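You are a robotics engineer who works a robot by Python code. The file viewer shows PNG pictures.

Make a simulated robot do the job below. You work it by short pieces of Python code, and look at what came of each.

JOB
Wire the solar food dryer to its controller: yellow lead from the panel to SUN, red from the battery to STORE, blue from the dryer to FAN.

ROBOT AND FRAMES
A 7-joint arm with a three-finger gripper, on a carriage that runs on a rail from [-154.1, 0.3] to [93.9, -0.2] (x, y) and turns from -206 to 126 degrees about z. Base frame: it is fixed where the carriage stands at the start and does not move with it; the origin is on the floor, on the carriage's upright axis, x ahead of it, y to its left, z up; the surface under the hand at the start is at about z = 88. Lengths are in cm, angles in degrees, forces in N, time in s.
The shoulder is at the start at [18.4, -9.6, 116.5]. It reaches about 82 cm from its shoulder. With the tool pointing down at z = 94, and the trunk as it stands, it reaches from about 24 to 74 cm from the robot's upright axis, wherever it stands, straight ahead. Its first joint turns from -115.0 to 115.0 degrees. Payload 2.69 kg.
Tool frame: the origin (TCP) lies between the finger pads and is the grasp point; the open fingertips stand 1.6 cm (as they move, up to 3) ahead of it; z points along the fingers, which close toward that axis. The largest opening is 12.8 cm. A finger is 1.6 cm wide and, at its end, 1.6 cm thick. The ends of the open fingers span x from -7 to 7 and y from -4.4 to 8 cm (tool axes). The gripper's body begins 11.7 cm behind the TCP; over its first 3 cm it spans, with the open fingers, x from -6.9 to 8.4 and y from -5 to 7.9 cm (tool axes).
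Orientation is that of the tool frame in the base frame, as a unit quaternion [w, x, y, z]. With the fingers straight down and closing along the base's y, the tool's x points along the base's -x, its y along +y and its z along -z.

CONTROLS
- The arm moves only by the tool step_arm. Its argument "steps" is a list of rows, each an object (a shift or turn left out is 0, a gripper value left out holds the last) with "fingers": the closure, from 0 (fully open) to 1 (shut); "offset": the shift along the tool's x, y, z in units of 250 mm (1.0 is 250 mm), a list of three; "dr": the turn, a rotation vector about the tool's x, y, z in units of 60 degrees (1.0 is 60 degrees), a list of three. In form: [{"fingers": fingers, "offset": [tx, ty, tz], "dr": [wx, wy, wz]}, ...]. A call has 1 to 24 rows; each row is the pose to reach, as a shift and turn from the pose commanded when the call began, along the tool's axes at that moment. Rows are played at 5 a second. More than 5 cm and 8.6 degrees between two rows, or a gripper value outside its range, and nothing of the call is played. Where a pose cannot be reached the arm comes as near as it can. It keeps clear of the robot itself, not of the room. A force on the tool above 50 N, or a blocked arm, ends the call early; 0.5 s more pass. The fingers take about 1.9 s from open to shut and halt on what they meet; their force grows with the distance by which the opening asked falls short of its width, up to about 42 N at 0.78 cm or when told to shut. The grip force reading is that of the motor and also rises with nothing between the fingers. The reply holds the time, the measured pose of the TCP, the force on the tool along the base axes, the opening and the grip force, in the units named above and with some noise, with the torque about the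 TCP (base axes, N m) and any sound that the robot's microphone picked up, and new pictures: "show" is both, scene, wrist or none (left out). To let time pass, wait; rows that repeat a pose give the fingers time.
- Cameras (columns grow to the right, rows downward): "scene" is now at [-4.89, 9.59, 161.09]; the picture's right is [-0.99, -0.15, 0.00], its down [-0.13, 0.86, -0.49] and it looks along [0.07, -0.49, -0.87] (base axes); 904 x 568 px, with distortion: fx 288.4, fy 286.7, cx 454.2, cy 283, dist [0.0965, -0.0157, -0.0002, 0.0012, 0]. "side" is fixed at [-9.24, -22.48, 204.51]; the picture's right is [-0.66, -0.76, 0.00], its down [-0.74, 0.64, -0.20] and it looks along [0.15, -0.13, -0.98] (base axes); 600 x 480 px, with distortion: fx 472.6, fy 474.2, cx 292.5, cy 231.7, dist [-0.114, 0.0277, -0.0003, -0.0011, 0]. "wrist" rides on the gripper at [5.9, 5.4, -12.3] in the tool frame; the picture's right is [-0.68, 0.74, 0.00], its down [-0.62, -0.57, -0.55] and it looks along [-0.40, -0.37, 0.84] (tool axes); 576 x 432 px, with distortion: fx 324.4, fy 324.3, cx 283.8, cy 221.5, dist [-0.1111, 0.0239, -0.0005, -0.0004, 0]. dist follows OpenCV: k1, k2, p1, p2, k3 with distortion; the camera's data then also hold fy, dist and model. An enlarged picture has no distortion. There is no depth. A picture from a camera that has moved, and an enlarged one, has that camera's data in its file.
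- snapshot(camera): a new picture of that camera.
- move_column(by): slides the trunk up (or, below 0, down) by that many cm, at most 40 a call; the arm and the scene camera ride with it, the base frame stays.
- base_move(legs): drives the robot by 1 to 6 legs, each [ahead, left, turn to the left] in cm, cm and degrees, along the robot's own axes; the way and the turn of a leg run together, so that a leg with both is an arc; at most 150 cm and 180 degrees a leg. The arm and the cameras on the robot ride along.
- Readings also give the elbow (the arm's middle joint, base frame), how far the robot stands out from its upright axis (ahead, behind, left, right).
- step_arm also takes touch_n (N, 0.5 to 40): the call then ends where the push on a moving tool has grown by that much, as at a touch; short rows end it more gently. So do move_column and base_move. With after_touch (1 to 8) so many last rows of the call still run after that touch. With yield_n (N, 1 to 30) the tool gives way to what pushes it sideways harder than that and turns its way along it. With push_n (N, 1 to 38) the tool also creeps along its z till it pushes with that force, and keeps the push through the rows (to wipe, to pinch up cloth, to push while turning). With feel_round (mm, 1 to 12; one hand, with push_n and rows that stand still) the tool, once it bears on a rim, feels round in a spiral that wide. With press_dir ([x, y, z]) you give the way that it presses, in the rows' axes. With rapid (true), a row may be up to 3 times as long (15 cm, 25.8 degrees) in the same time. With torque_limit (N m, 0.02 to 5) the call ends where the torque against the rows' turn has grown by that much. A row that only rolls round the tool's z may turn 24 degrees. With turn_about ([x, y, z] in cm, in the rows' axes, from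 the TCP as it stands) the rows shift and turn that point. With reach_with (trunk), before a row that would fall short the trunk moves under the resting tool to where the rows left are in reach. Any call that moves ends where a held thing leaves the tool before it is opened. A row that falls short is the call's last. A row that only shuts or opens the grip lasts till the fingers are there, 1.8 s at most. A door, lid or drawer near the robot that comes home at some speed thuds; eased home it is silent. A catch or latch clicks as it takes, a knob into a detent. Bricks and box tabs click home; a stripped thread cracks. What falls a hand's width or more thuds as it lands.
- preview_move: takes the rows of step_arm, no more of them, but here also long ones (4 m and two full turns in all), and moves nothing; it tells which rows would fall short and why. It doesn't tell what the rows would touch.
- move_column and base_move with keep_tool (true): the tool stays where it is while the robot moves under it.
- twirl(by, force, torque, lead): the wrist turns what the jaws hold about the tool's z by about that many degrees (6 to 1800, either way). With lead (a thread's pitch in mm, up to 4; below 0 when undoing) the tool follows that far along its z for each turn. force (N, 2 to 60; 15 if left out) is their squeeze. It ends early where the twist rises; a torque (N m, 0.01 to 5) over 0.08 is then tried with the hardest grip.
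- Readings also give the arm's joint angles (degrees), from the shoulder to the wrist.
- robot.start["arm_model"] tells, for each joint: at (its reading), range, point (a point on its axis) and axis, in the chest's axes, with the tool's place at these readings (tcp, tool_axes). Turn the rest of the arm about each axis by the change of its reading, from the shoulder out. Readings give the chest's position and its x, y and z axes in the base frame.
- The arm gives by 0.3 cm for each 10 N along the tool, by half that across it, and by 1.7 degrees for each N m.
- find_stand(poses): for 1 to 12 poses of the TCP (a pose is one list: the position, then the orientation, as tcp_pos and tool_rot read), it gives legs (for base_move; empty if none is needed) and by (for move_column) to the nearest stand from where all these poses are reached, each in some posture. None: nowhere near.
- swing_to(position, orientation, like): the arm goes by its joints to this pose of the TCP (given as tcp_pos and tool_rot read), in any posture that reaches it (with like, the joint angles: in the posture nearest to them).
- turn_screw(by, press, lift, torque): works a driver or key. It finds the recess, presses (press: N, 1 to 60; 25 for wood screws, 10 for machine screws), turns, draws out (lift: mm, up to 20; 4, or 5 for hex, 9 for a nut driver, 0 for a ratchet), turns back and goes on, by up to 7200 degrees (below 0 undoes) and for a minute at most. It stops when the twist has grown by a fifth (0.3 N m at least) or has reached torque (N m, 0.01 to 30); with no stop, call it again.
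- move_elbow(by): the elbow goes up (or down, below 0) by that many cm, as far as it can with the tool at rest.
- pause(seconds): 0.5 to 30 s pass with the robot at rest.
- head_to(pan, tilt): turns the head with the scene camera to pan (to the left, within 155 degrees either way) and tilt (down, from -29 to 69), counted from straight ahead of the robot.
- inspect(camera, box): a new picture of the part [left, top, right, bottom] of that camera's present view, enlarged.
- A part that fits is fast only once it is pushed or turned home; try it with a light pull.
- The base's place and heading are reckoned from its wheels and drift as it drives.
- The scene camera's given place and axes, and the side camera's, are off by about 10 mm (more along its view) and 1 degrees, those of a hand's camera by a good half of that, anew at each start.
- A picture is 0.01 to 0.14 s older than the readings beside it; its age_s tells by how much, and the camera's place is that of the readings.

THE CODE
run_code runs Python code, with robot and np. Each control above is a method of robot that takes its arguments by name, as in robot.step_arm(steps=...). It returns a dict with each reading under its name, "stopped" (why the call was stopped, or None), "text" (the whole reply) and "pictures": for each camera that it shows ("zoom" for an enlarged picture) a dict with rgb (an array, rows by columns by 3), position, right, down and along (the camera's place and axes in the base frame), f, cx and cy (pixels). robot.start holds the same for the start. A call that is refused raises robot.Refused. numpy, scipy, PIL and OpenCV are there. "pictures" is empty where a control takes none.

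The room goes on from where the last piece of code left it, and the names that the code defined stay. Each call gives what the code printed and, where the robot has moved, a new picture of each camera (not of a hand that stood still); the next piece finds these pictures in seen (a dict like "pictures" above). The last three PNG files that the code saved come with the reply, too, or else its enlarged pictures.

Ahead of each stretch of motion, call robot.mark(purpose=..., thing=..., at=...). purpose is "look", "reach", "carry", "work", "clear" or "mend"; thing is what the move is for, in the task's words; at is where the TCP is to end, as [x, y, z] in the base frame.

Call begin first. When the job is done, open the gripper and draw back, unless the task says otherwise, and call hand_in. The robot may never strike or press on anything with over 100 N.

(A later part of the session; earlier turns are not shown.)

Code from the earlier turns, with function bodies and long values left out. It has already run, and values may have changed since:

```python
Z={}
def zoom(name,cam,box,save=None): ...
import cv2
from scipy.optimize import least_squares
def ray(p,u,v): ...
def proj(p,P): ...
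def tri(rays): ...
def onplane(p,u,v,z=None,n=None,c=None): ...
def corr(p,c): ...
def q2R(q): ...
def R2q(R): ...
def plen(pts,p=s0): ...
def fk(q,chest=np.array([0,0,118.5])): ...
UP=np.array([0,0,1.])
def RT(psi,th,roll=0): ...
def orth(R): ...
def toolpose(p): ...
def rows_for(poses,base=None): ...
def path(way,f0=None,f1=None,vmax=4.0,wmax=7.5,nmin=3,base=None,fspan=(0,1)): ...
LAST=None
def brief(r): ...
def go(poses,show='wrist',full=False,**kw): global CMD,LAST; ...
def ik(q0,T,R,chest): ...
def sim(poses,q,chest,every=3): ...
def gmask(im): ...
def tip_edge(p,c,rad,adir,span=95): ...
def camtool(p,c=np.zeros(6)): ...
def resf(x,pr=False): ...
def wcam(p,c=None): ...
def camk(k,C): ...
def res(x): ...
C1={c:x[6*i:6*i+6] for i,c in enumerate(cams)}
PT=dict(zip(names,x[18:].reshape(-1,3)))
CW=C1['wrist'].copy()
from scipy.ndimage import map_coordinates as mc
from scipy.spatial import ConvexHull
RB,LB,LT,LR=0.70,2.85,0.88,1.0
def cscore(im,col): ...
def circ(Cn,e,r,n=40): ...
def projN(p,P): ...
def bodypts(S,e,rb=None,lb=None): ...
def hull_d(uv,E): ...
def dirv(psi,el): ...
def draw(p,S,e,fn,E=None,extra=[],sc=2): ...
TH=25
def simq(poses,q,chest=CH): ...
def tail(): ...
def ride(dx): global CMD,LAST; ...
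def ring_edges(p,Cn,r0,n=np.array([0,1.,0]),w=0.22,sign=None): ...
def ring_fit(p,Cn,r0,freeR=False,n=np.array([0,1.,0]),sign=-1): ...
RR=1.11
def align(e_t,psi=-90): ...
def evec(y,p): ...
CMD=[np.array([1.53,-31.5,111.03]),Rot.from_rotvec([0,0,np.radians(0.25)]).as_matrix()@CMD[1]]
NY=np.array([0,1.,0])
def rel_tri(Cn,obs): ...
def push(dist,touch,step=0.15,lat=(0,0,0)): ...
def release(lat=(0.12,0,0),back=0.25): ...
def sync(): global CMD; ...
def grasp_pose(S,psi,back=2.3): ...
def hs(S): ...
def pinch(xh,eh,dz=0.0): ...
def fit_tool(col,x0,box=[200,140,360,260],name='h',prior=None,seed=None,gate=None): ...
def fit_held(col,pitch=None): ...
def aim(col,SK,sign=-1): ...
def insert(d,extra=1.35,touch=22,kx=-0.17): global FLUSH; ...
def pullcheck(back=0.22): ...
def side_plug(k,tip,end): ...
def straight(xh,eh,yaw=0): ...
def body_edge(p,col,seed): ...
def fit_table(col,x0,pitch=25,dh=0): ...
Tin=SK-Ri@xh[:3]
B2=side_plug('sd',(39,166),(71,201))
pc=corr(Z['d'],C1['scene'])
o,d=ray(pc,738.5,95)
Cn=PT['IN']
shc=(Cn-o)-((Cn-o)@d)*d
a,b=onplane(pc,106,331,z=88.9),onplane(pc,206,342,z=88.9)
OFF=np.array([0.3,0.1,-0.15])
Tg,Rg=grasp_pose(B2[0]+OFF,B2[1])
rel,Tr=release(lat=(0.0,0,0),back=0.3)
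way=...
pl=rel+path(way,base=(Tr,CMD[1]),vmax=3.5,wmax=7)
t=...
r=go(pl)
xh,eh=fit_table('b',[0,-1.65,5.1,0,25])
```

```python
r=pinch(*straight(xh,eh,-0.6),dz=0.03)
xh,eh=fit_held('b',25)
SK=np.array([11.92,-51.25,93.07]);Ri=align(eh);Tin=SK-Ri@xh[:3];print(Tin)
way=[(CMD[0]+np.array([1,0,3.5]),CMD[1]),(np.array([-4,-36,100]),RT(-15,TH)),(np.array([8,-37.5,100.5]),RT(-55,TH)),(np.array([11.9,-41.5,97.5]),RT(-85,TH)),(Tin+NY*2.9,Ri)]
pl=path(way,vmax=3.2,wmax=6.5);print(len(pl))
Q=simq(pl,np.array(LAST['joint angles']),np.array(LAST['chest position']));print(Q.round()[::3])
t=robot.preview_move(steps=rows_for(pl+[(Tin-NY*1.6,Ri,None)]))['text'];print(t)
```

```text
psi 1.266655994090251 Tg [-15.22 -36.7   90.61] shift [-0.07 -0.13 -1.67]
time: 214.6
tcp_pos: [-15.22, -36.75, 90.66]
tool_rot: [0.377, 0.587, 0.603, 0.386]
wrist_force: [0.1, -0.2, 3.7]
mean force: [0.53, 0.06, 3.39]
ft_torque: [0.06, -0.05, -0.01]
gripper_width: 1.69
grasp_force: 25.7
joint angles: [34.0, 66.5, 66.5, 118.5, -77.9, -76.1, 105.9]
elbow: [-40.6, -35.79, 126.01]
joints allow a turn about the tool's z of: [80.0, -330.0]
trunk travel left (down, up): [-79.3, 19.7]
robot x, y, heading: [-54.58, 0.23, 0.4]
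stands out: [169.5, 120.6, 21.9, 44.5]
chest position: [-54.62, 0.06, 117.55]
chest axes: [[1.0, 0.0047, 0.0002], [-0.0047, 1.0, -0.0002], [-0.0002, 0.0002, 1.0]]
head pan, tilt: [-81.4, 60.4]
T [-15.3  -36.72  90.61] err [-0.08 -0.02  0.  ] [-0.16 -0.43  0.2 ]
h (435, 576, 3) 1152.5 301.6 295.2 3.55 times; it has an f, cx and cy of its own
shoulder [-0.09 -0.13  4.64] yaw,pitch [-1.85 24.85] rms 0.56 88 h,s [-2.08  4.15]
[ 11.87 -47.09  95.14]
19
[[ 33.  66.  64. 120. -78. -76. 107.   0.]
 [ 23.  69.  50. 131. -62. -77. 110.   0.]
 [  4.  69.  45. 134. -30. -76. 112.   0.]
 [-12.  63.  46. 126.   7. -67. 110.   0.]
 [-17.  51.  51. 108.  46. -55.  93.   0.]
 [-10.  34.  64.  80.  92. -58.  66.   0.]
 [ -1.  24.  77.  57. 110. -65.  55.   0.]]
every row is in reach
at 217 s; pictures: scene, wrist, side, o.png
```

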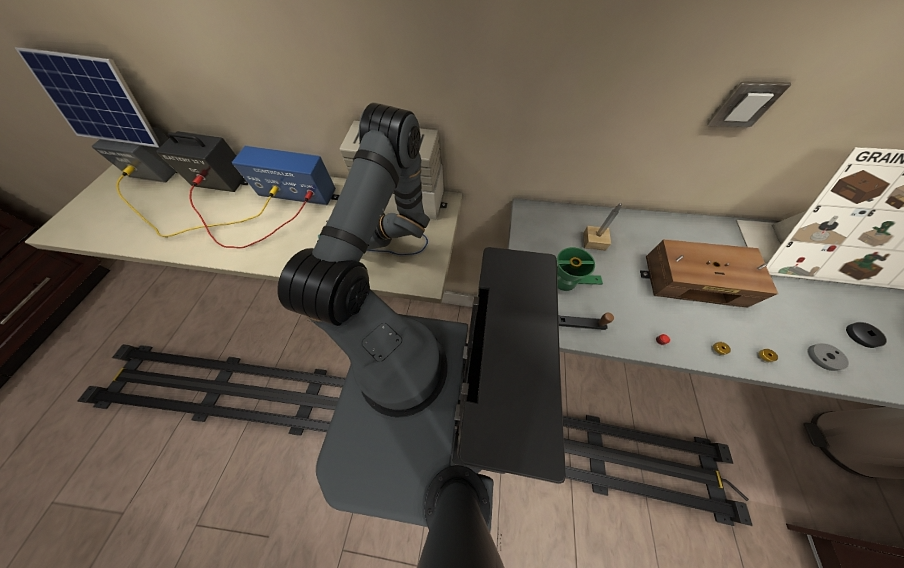

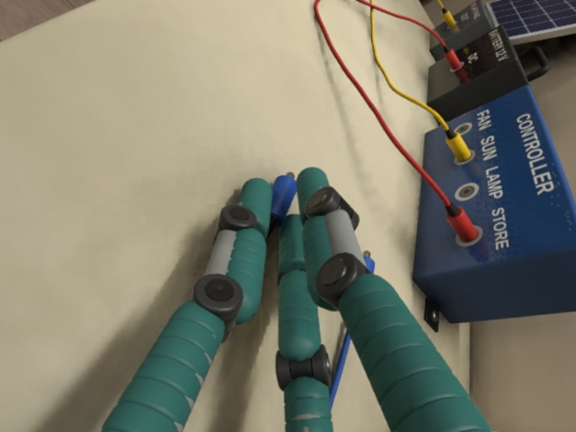

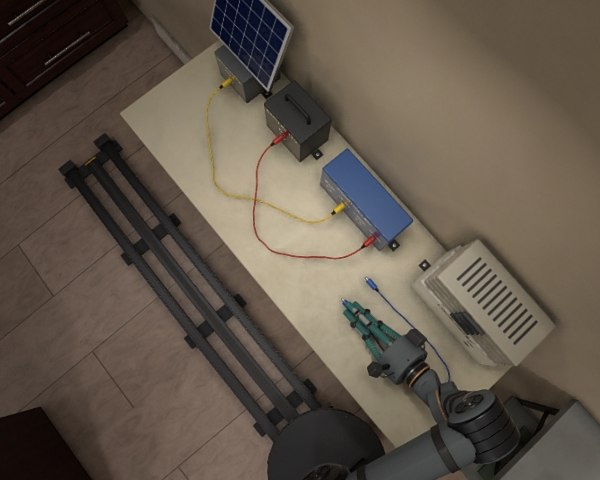

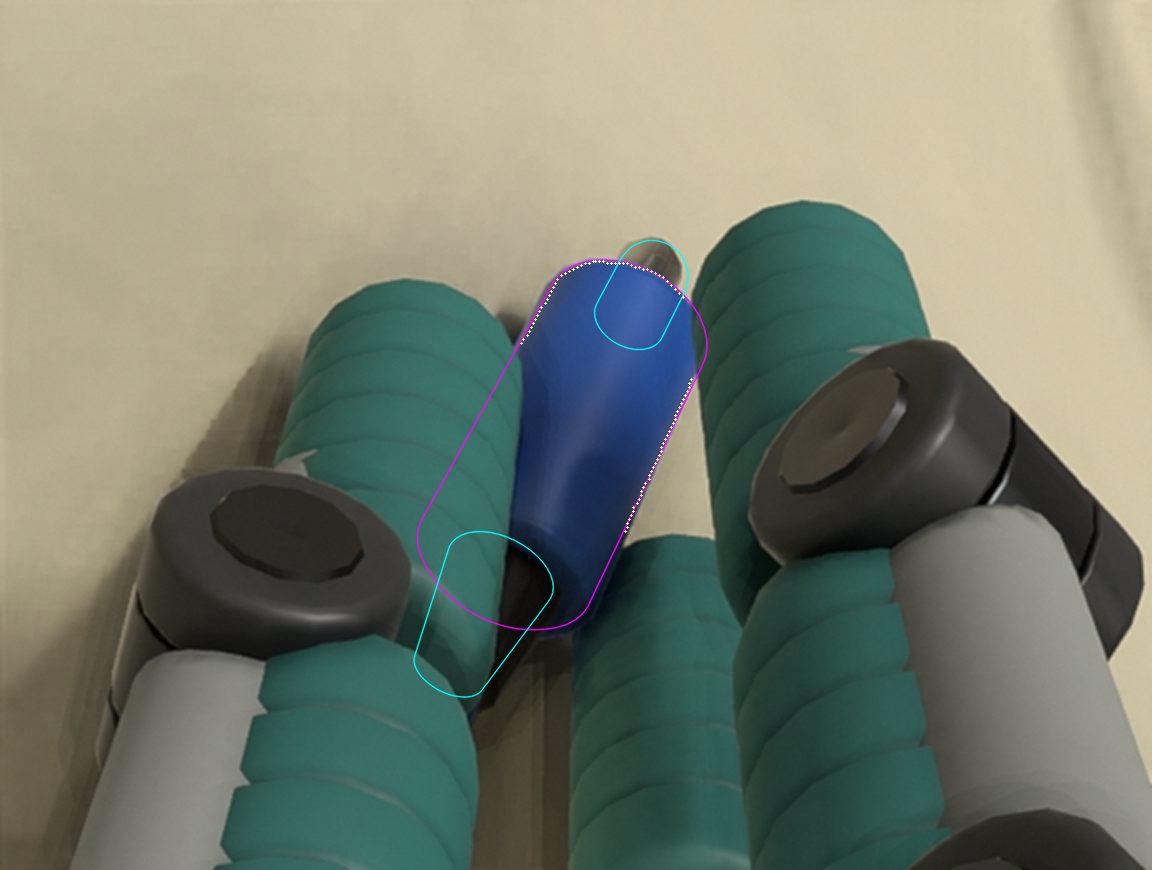

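```python
def barrelpts(S,e): return np.concatenate([circ(S,e,0.3)]+[circ(S+e*(LT-0.3+0.3*np.sin(a)),e,max(0.3*np.cos(a),.01)) for a in np.linspace(0,np.pi/2,6)])
def fit_edges(x0,pitch=None,sp=1.0):
    p=camtool(zoom('h','wrist',[200,140,360,260],'o'),CW);im=cv2.GaussianBlur(p['rgb'].astype(np.float32),(0,0),0.9)
    lab=cv2.cvtColor(im/255,cv2.COLOR_RGB2Lab);x=np.array(x0,float)
    for it,wd in enumerate([5,3,2.5]):
        e=evec(x[3],x[4]);uv=projN(p,bodypts(x[:3],e));H=uv[ConvexHull(uv).vertices];E=[]
        for a,b in zip(H,np.roll(H,-1,0)):
            L=np.linalg.norm(b-a);n=np.array([(b-a)[1],-(b-a)[0]])/L
            for t in np.arange(0,L,2.5):
                c=a+(b-a)*t/L
                left=c[0]<305 and c[1]<166;top=c[1]<146 and c[0]<342;right=c[0]>310 and 198<c[1]<262;rear=c[1]>305 and 274<c[0]<286
                if not(left or top or right or rear): continue
                s=np.arange(-wd,wd+.01,0.25);P=c+np.outer(s,n);v=np.stack([mc(lab[...,k],[P[:,1],P[:,0]],order=1) for k in range(3)],1)
                g=np.linalg.norm(np.gradient(v,axis=0),axis=1);ww=np.clip(g-0.6*g.max(),0,None)
                if g.max()>0.4: E.append((P*ww[:,None]).sum(0)/ww.sum())
        E=np.array(E)
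        f=lambda x:np.r_[hull_d(projN(p,bodypts(x[:3],evec(x[3],x[4]))),E)-0.5,np.repeat([(x[0]-2.4*evec(x[3],x[4])[0])/0.01]+([(x[4]-pitch)/sp] if pitch else []),5)/2]
        s=least_squares(f,x,loss='soft_l1',f_scale=0.7);x=s.x
    draw(p,x[:3],evec(x[3],x[4]),'o.png',E);print('edges: shoulder',x[:3],'yaw,pitch',x[3:],'rms %.2f'%np.std(s.fun),len(E),np.array(hs(x)));return x,evec(x[3],x[4])
xh,eh=fit_edges(xh,25,0.5);XB=xh.copy();import shutil;shutil.copy('o.png','o0.png')
Ri=align(eh);Tin=SK-Ri@xh[:3];way[-1]=(Tin+NY*2.9,Ri);pl=path(way,vmax=3.2,wmax=6.5)
robot.mark(purpose='carry',thing='blue lead to FAN',at=[float(a) for a in Tin])
r=go(pl)
xh,eh=fit_edges(XB,XB[4],1.0)
zoom('w4s','wrist',[265,120,345,200],'tmp');p=wcam(Z['w4s']);T,R=toolpose(Z['w4s'])
Cn,_,sd,E=ring_fit(p,SK,RR);Cn,_,sd,E=ring_fit(p,Cn,RR)
tipw=T+R@(xh[:3]+LT*eh);print('socket',Cn,'sd %.4f'%sd,len(E),'axis',np.round(R@eh*57.3,1),'socket-tip',Cn-tipw)
zoom('s4','side',[290,165,370,230])
```

```text
h (435, 576, 3) 1152.5 301.6 295.2 3.55 times; it has an f, cx and cy of its own
edges: shoulder [ 0.   -0.08  4.48] yaw,pitch [ 0.01 25.08] rms 0.38 82 [-1.97  4.03]
{'stopped': None, 'time': 223.7, 'tcp_pos': [11.97, -44.41, 95.02], 'wrist_force': [0.8, -0.8, 0.3], 'ft_torque': [-0.03, -0.05, -0.02], 'gripper_width': 1.69, 'grasp_force': 27.8, 'joint angles': [0.4, 22.9, 78.9, 52.3, 114.2, -66.7, 52.6], 'elbow': [-6.31, -11.44, 119.94]}
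T [ 11.95 -44.34  94.94] err [ 0.03 -0.01 -0.11] [ 0.1  -0.15 -0.04]
h (435, 576, 3) 1152.5 301.6 295.2 3.55 times; it has an f, cx and cy of its own
edges: shoulder [ 0.02 -0.03  4.48] yaw,pitch [ 0.41 25.54] rms 0.40 85 [-1.92  4.05]
w4s (435, 576, 3) 1732.6 172.6 549.9 5.34 times; it has an f, cx and cy of its own
socket [ 11.92 -51.26  92.9 ] sd 0.0035 64 axis [  0.4 -57.3   0.3] socket-tip [-0.06 -1.98 -0.09]
s4 (479, 600, 3) 3475.7 22.5 491.2 7.35 times; it has an f, cx and cy of its own
at 227 s; pictures: scene, wrist, side, o.png, tmp.png, s4.png
```

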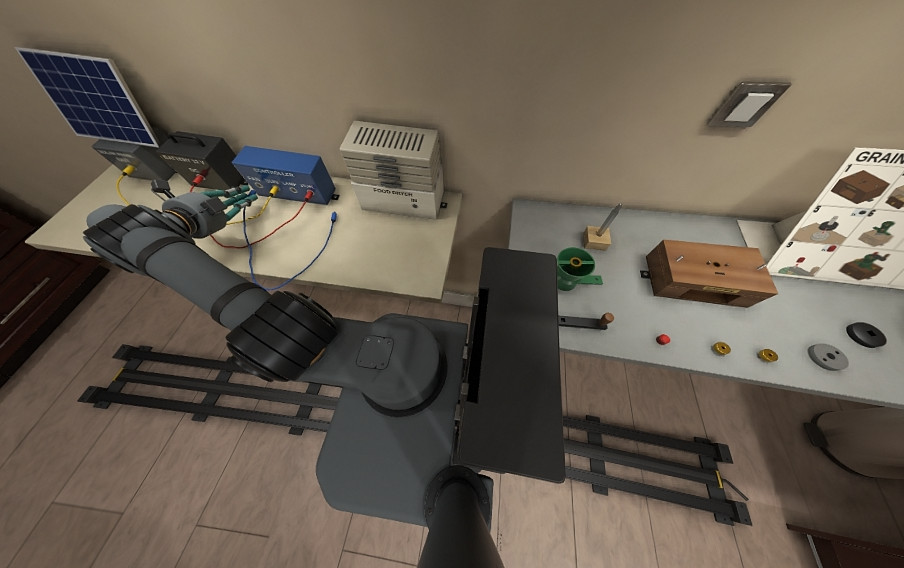

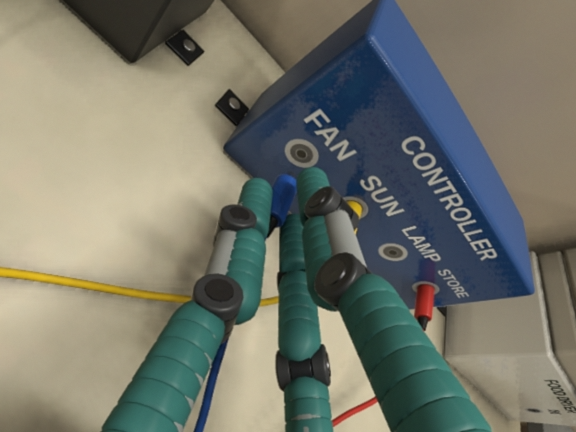

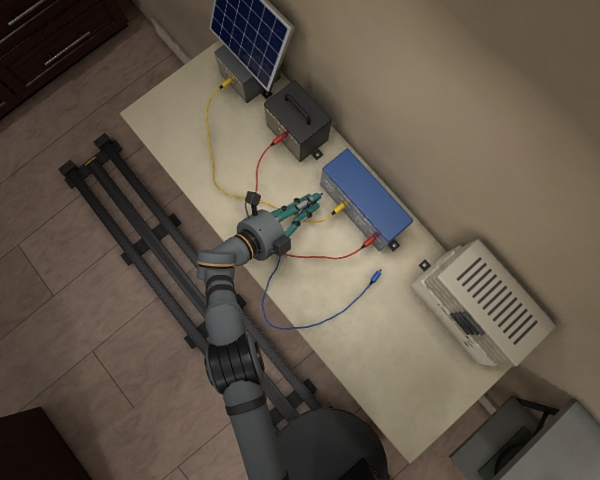

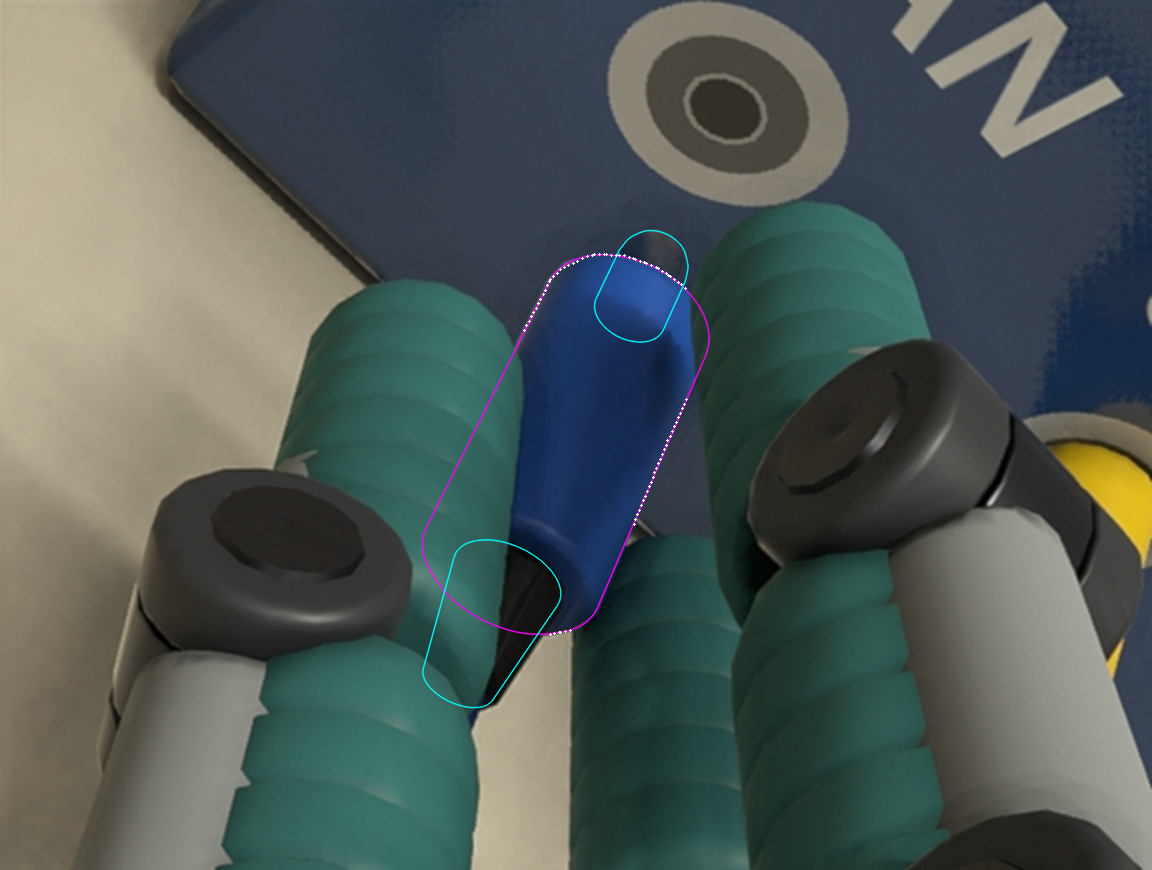

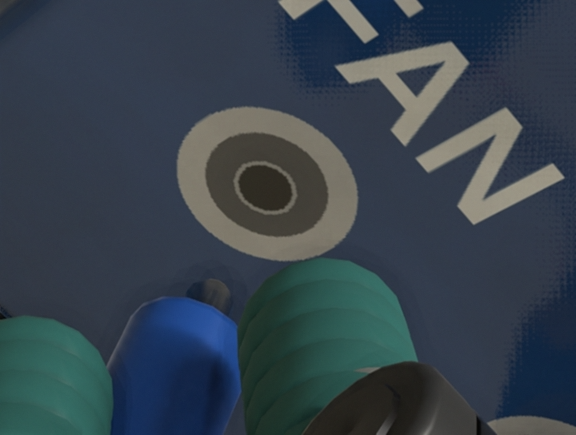

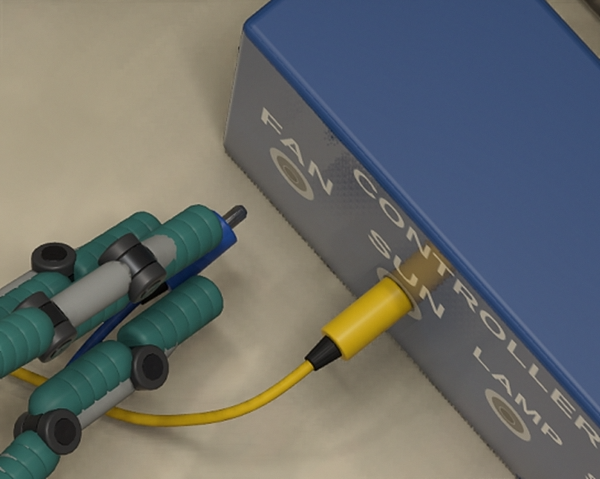

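```python
robot.mark(purpose='work',thing='blue plug into FAN',at=[float(a) for a in Tin])
r=insert(np.array([-0.06,-1.97,-0.07]))
if 'snap' in r['text']:
    robot.mark(purpose='work',thing='blue plug in FAN, light pull',at=[float(a) for a in FLUSH])
    r=pullcheck()
zoom('w4s','wrist',[240,140,340,240]);zoom('sr','side',[330,235,430,315]);zoom('d','scene',[280,180,400,255])
```

```text
from [ 11.92 -44.33  95.05] flush at [ 11.86 -47.18  94.98]
time: 231.4
tcp_pos: [11.95, -47.3, 94.92]
tool_rot: [0.532, 0.846, 0.001, 0.002]
wrist_force: [-2.7, 16.2, 1.4]
ft_torque: [0.32, 0.04, -0.08]
gripper_width: 1.69
grasp_force: 33.7
joint angles: [5.3, 20.2, 81.1, 46.9, 114.8, -64.6, 47.6]
elbow: [-6.77, -13.51, 118.66]
joints allow a turn about the tool's z of: [150.0, -220.0]
trunk travel left (down, up): [-79.3, 19.7]
robot x, y, heading: [-54.58, 0.23, 0.4]
stands out: [169.5, 120.6, 21.8, 51.4]
chest position: [-54.56, 0.23, 117.5]
chest axes: [[1.0, 0.0048, 0.0003], [-0.0048, 1.0, -0.0022], [-0.0004, 0.0022, 1.0]]
head pan, tilt: [-81.4, 60.4]
heard: snap
T [ 11.89 -47.28  94.96] err [ 0.29  1.17 -0.01] [ 0.45 -0.13  0.2 ]
time: 233.4
tcp_pos: [11.93, -47.27, 94.89]
tool_rot: [0.539, 0.842, 0.0, 0.002]
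wrist_force: [3.0, -4.4, -2.4]
mean force: [2.44, -4.68, -2.21]
ft_torque: [-0.03, -0.09, 0.16]
gripper_width: 1.69
grasp_force: 33.2
joint angles: [4.2, 21.2, 80.8, 48.2, 113.3, -65.0, 49.5]
elbow: [-6.95, -13.22, 118.86]
joints allow a turn about the tool's z of: [150.0, -220.0]
trunk travel left (down, up): [-79.3, 19.7]
robot x, y, heading: [-54.58, 0.23, 0.4]
stands out: [169.5, 120.6, 21.9, 51.3]
chest position: [-54.44, 0.01, 117.52]
chest axes: [[1.0, 0.0047, -0.0005], [-0.0047, 1.0, 0.0006], [0.0005, -0.0006, 1.0]]
head pan, tilt: [-81.4, 60.4]
T [ 11.93 -47.35  94.98] err [ 0.04 -0.39  0.01] [-0.26 -0.24  0.24]
w4s (435, 576, 3) 1398.8 260.9 354.9 4.31 times; it has an f, cx and cy of its own
sr (479, 600, 3) 2782.3 -221.1 -18.4 5.89 times; it has an f, cx and cy of its own
d (571, 904, 3) 2200.6 1301.2 778.8 7.63 times; it has an f, cx and cy of its own
at 234 s; pictures: scene, wrist, side, w4s.png, sr.png, d.png
```

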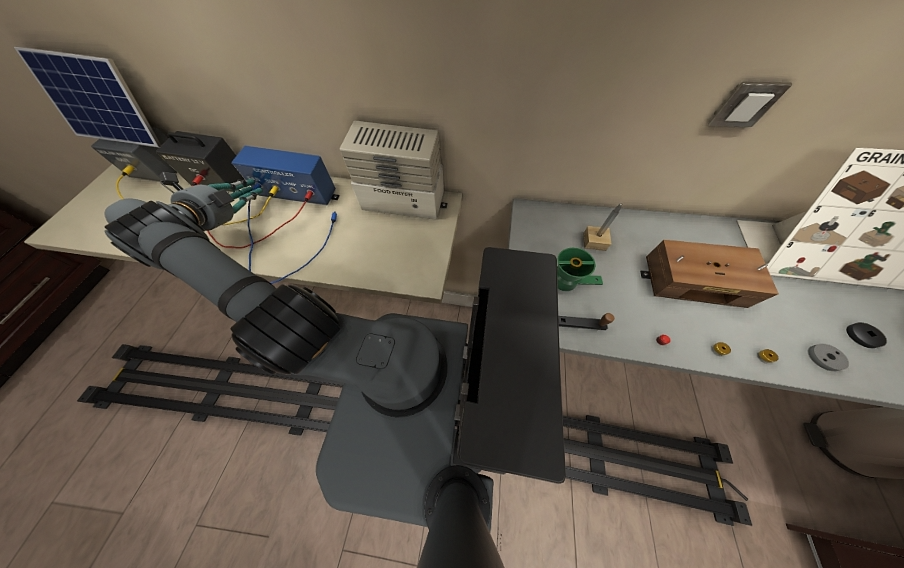

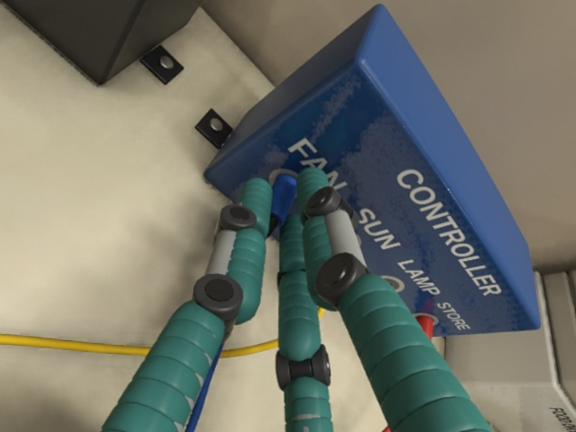

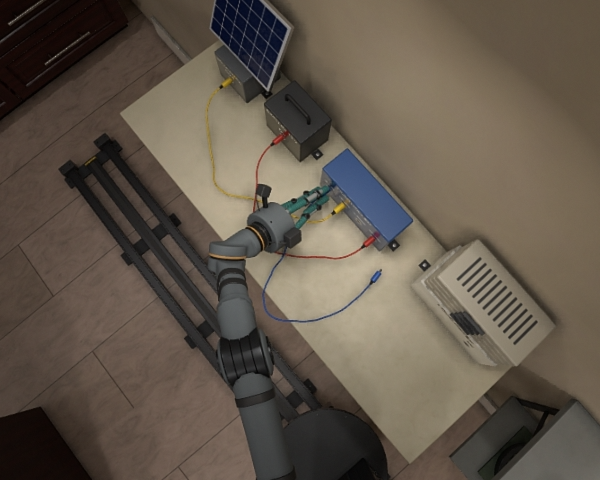

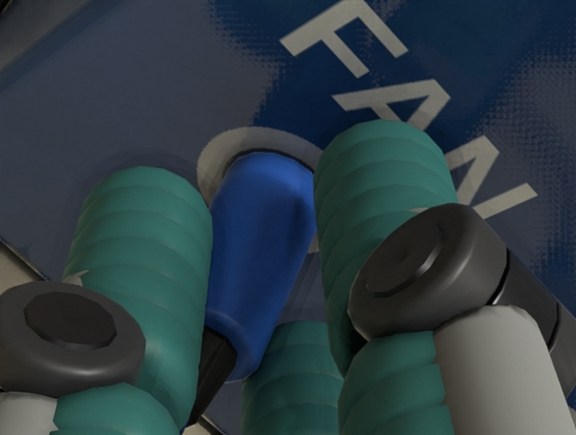

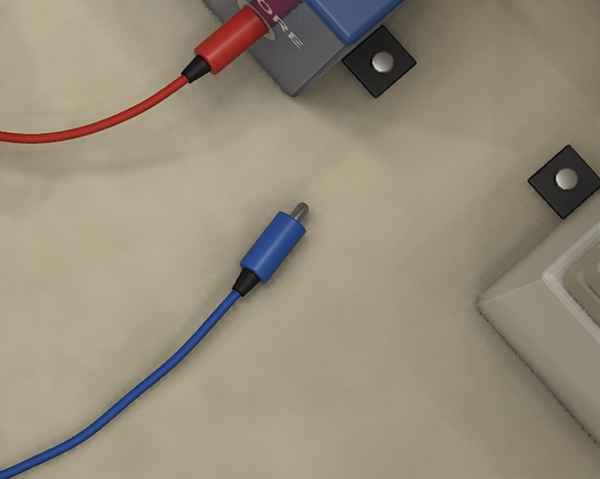

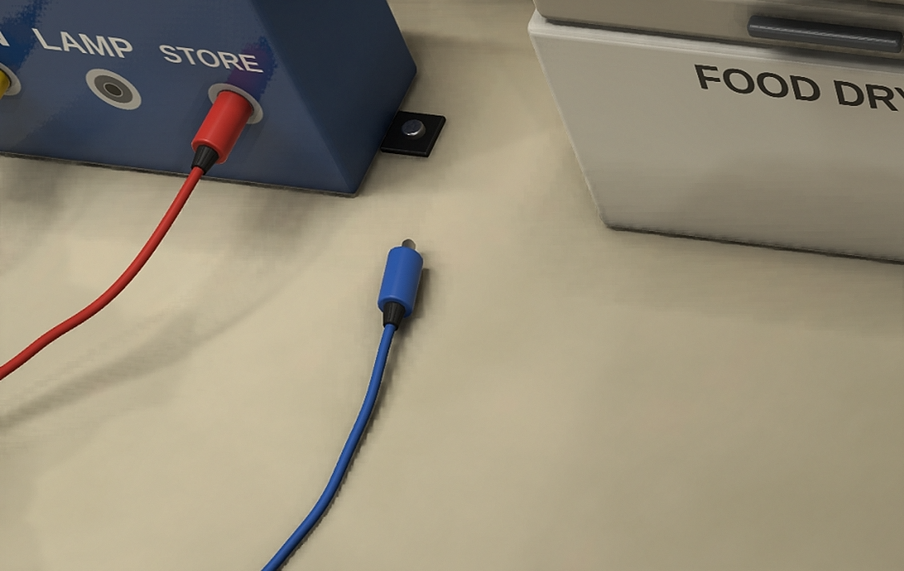

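```python
B1=side_plug('sr',(305,203),(238,292.5))
OFF=np.array([0.2,0.0,-0.15])
Tg,Rg=grasp_pose(B1[0]+OFF,B1[1]);print(Tg)
rel,Tr=release(lat=(0.06,0,-0.03),back=0.32)
way=[(Tr+np.array([0,2.5,2.5]),CMD[1]),(Tr+np.array([-3,5,5]),RT(-87,TH)),(np.array([-6,-41.5,99.5]),RT(B1[1]-3,TH)),(Tg+UP*5+[0.5,0.5,0],Rg),(Tg+UP*1.7,Rg)]
pl=rel+path(way,base=(Tr,CMD[1]),vmax=3.2,wmax=7);print(len(pl))
q=sim(pl,np.array(LAST['joint angles']),np.array(LAST['chest position']),2)
t=robot.preview_move(steps=rows_for(pl+[(Tg,Rg,None)]))['text'];print(t)
print(robot.preview_move(steps=rows_for(pl+[(Tg,Rg,None),(np.array([-22,-41,100]),RT(-85,TH),None),(np.array([-37.3,-44,95]),RT(-90,TH),None),(np.array([-37.3,-49,95]),RT(-90,TH),None)]))['text'])
if t.startswith('every'):
    robot.mark(purpose='clear',thing='blue plug in FAN',at=[float(a) for a in pl[4][0]])
    robot.mark(purpose='reach',thing='blue lead, free plug',at=[float(a) for a in Tg])
    r=go(pl)
    xh,eh=fit_table('b',[0,-1.65,5.1,0,25])
```

```text
[-11.55 -48.84  88.9 ] [-12.52 -44.2   88.9 ] -78.1997543072409 4.7370982960035946
[-12.34 -44.11  90.58]
15
0 [  4.  21.  81.  48. 114. -65.  49.] err 0.0 sh [-33.  -1. 118.] el [ -7. -13. 119.] wr [ 12. -22. 107.]
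2 [  3.  22.  79.  50. 114. -66.  50.] err 0.0 sh [-33.  -1. 118.] el [ -6. -13. 120.] wr [ 12. -21. 108.]
4 [ -6.  30.  68.  68. 108. -64.  56.] err 0.0 sh [-33.   2. 118.] el [ -7. -10. 125.] wr [ 10. -18. 111.]
6 [-14.  44.  58.  91.  90. -60.  73.] err 0.0 sh [-33.   4. 118.] el [-10.  -9. 130.] wr [  3. -17. 112.]
8 [-19.  56.  52. 107.  73. -61.  88.] err 0.0 sh [-34.   5. 118.] el [-14. -10. 132.] wr [ -4. -16. 112.]
10 [-22.  68.  50. 120.  57. -67. 101.] err 0.0 sh [-34.   6. 118.] el [-17. -11. 133.] wr [-12. -17. 111.]
12 [-21.  77.  56. 123.  44. -76. 111.] err 0.0 sh [-34.   6. 118.] el [-19. -16. 131.] wr [-17. -19. 107.]
14 [-21.  78.  63. 120.  44. -79. 113.] err 0.0 sh [-34.   6. 118.] el [-19. -17. 128.] wr [-18. -19. 104.]
every row is in reach
every row is in reach
{'stopped': None, 'time': 240.3, 'tcp_pos': [-12.52, -44.07, 92.35], 'wrist_force': [0.1, 0.8, -0.7], 'ft_torque': [-0.05, 0.02, -0.02], 'gripper_width': 2.68, 'grasp_force': 0.1, 'joint angles': [-23.4, 80.6, 63.4, 117.3, 43.3, -78.0, 112.6], 'elbow': [-19.36, -16.69, 127.11]}
T [-12.4  -44.1   92.19] err [-0.06  0.   -0.09] [-0.28 -0.21 -0.17]
h (435, 576, 3) 1152.5 301.6 295.2 3.55 times; it has an f, cx and cy of its own
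shoulder [ 0.15 -1.64  5.13] yaw,pitch [-0.21 25.13] rms 0.35 101 h,s [-3.66  3.96]
at 240 s; pictures: scene, wrist, side, o.png
```

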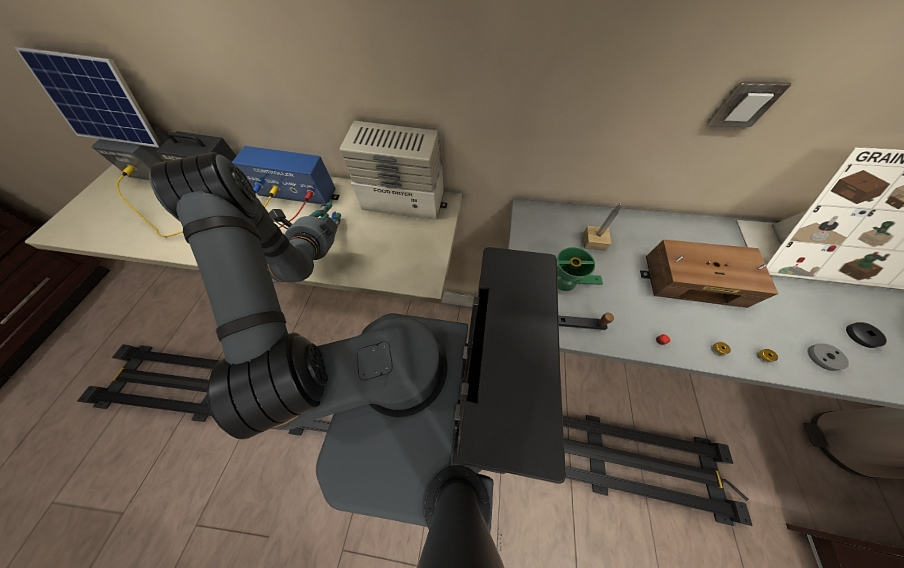

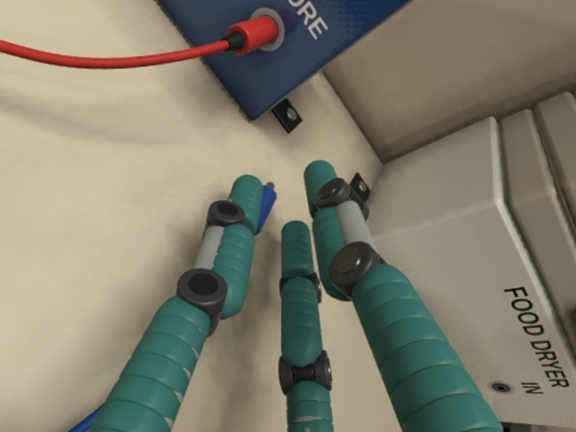

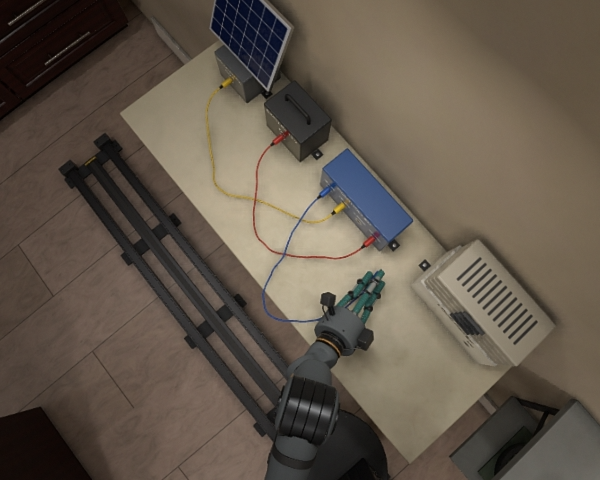

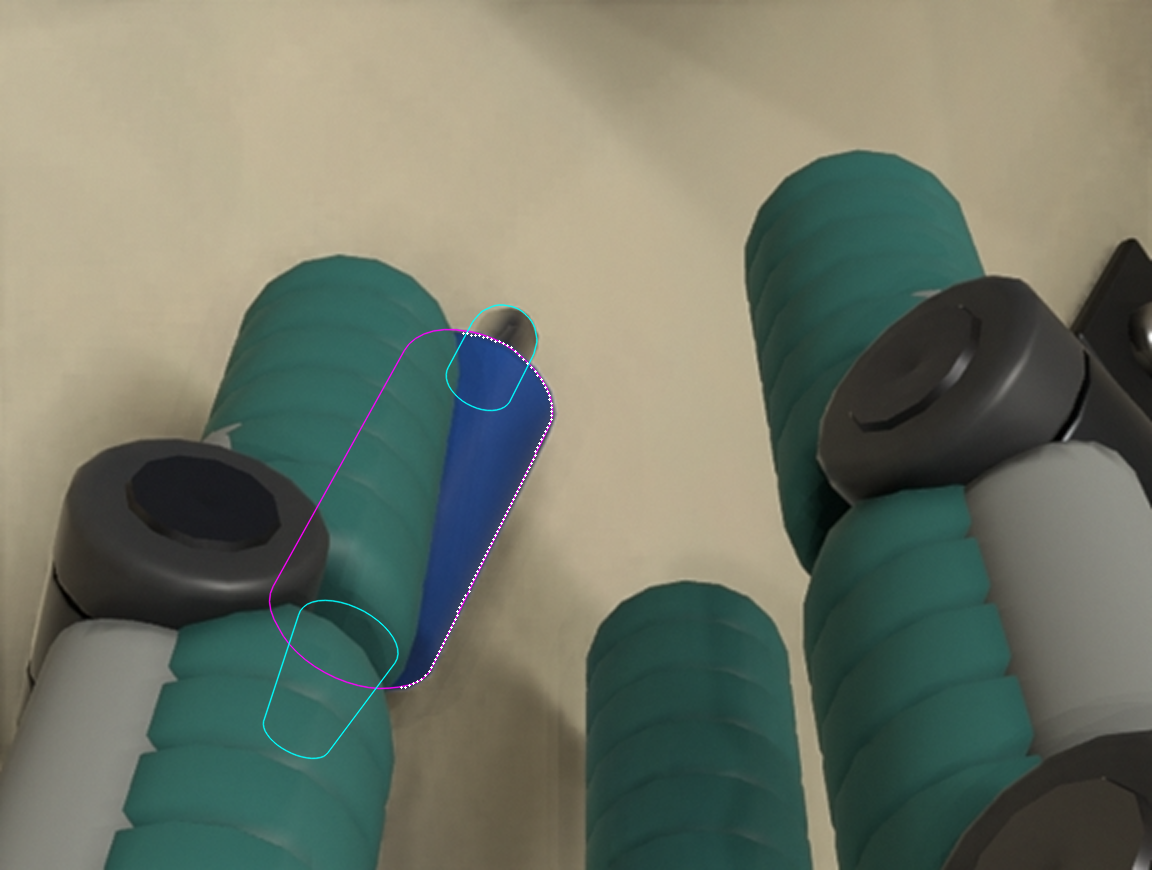

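```python
r=pinch(*straight(xh,eh,-0.3),dz=0.03)
xh,eh=fit_held('b',25);xh,eh=fit_edges(xh,25,0.5);XB=xh.copy()
SK=np.array([-37.35,-51.35,93.1]);Ri=align(eh);Tin=SK-Ri@xh[:3];print(Tin)
way=[(CMD[0]+np.array([-0.5,0.5,3.5]),CMD[1]),(np.array([-22,-42,97.5]),RT(-83,TH)),(np.array([-34,-42.5,96.5]),RT(-88,TH)),(Tin+NY*2.9,Ri)]
pl=path(way,vmax=2.8,wmax=6.5);print(len(pl))
q=sim(pl+[(Tin,Ri,None),(Tin+NY*6+UP*8,Ri,None)],np.array(LAST['joint angles']),np.array(LAST['chest position']),2)
t=robot.preview_move(steps=rows_for(pl+[(Tin-NY*1.6,Ri,None),(Tin+NY*6+UP*8,Ri,None)]))['text'];print(t)
```

```text
psi -78.4997543072409 Tg [-12.19 -43.95  90.61] shift [ 0.14  0.16 -1.67]
time: 247.0
tcp_pos: [-12.23, -44.02, 90.57]
tool_rot: [0.537, 0.838, 0.084, 0.056]
wrist_force: [-0.2, -0.5, 2.3]
mean force: [0.4, -0.01, 3.18]
ft_torque: [-0.09, 0.01, 0.02]
gripper_width: 1.68
grasp_force: 24.8
joint angles: [-23.5, 80.2, 66.6, 115.0, 44.2, -79.0, 113.1]
elbow: [-18.67, -16.68, 125.92]
joints allow a turn about the tool's z of: [100.0, -310.0]
trunk travel left (down, up): [-79.3, 19.7]
robot x, y, heading: [-54.58, 0.23, 0.4]
stands out: [169.5, 120.6, 21.8, 47.9]
chest position: [-54.64, 0.09, 117.66]
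chest axes: [[1.0, 0.0047, 0.0002], [-0.0047, 1.0, -0.0002], [-0.0002, 0.0002, 1.0]]
head pan, tilt: [-81.4, 60.4]
T [-12.3  -43.94  90.7 ] err [-0.11  0.02  0.09] [-0.31 -0.07 -0.04]
h (435, 576, 3) 1152.5 301.6 295.2 3.55 times; it has an f, cx and cy of its own
shoulder [-0.15 -0.17  4.59] yaw,pitch [-3.32 24.73] rms 1.00 84 h,s [-2.1   4.09]
h (435, 576, 3) 1152.5 301.6 295.2 3.55 times; it has an f, cx and cy of its own
edges: shoulder [-0.05 -0.11  4.39] yaw,pitch [-1.18 25.14] rms 0.44 76 [-1.96  3.93]
[-37.38 -47.43  95.07]
13
0 [-24.  80.  65. 116.  44. -78. 112.] err 0.0 sh [-34.   6. 118.] el [-19. -16. 127.] wr [-17. -19. 103.]
2 [-25.  83.  56. 124.  44. -77. 112.] err 0.0 sh [-34.   7. 118.] el [-21. -15. 131.] wr [-19. -18. 107.]
4 [-27.  91.  52. 131.  41. -81. 114.] err 0.0 sh [-35.   7. 118.] el [-24. -15. 133.] wr [-23. -17. 109.]
6 [-26.  99.  51. 136.  36. -86. 117.] err 0.0 sh [-35.   7. 118.] el [-27. -16. 133.] wr [-27. -17. 109.]
8 [-25. 108.  52. 139.  30. -91. 118.] err 0.0 sh [-34.   7. 118.] el [-31. -18. 132.] wr [-32. -17. 109.]
10 [-21. 116.  54. 139.  22. -94. 117.] err 0.0 sh [-34.   6. 118.] el [-36. -20. 131.] wr [-36. -18. 108.]
12 [-17. 117.  57. 136.  17. -93. 115.] err 0.0 sh [-34.   5. 118.] el [-38. -21. 130.] wr [-38. -19. 107.]
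14 [-20. 121.  37. 147.  12. -82. 112.] err 0.0 sh [-34.   6. 118.] el [-38. -14. 138.] wr [-38. -16. 115.]
every row is in reach
at 251 s; pictures: scene, wrist, side, o.png
```

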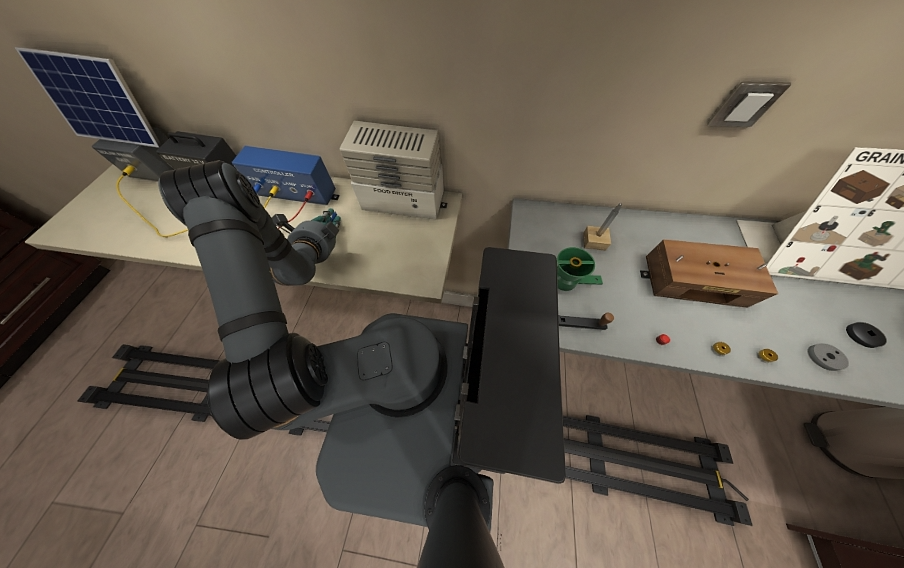

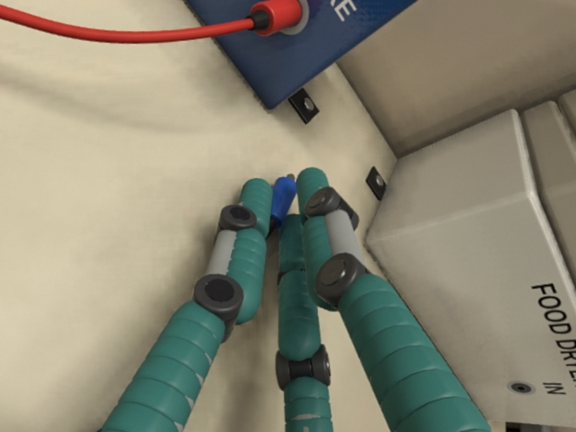

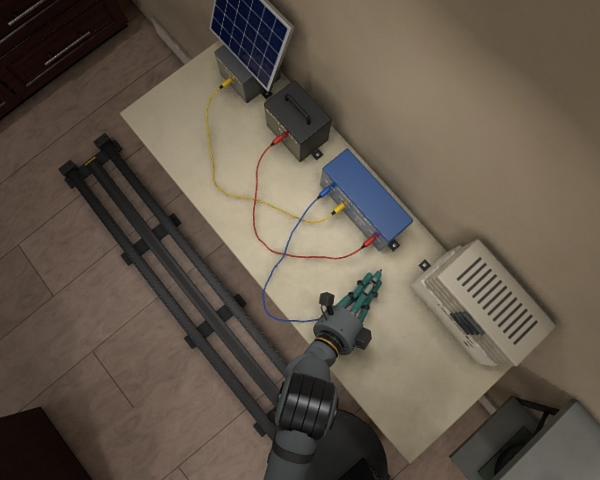

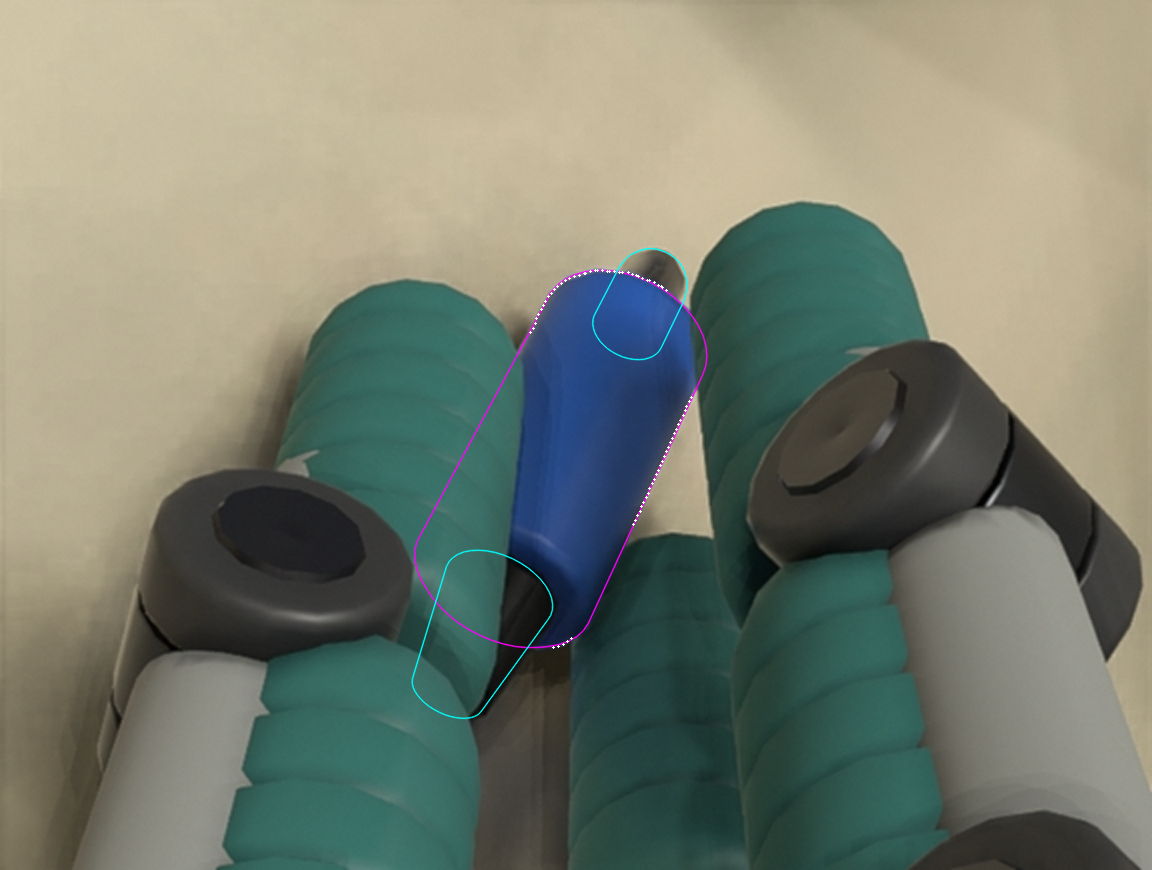

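```python
robot.mark(purpose='carry',thing='blue lead to the dryer IN',at=[float(a) for a in Tin])
r=go(pl)
xh,eh=fit_edges(XB,XB[4],1.0)
zoom('w4s','wrist',[265,120,345,200],'tmp');p=wcam(Z['w4s']);T,R=toolpose(Z['w4s'])
tipw=T+R@(xh[:3]+LT*eh)
for r0,sg in [(0.75,1),(RR,1)]:
    Cn,_,sd,E=ring_fit(p,SK,r0,sign=sg);Cn,_,sd,E=ring_fit(p,Cn,r0,sign=sg)
    print(r0,'socket',Cn,'sd %.4f'%sd,len(E),'axis',np.round(R@eh*57.3,1),'socket-tip',Cn-tipw)
zoom('s4','side',[425,315,505,380])
```

```text
{'stopped': None, 'time': 254.1, 'tcp_pos': [-37.39, -44.53, 95.04], 'wrist_force': [-0.1, -0.4, -0.7], 'ft_torque': [-0.02, 0.03, 0.01], 'gripper_width': 1.68, 'grasp_force': 25.6, 'joint angles': [-16.5, 117.3, 56.1, 136.2, 16.3, -91.5, 114.7], 'elbow': [-38.17, -20.67, 130.8]}
T [-37.43 -44.45  95.  ] err [-0.05  0.08 -0.07] [ 0.21  0.04 -0.02]
h (435, 576, 3) 1152.5 301.6 295.2 3.55 times; it has an f, cx and cy of its own
edges: shoulder [-0.05 -0.13  4.4 ] yaw,pitch [-1.28 25.04] rms 0.31 75 [-1.97  3.94]
w4s (435, 576, 3) 1732.6 172.6 549.9 5.34 times; it has an f, cx and cy of its own
0.75 socket [-37.13 -51.11  93.16] sd 0.0043 72 axis [ -0.1 -57.3  -0.3] socket-tip [ 0.26 -1.76  0.08]
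1.11 socket [-39.89 -58.55  87.32] sd 0.0063 72 axis [ -0.1 -57.3  -0.3] socket-tip [-2.5  -9.21 -5.76]
s4 (479, 600, 3) 3276.3 -929.7 -583.7 6.93 times; it has an f, cx and cy of its own
at 258 s; pictures: scene, wrist, side, o.png, tmp.png, s4.png
```

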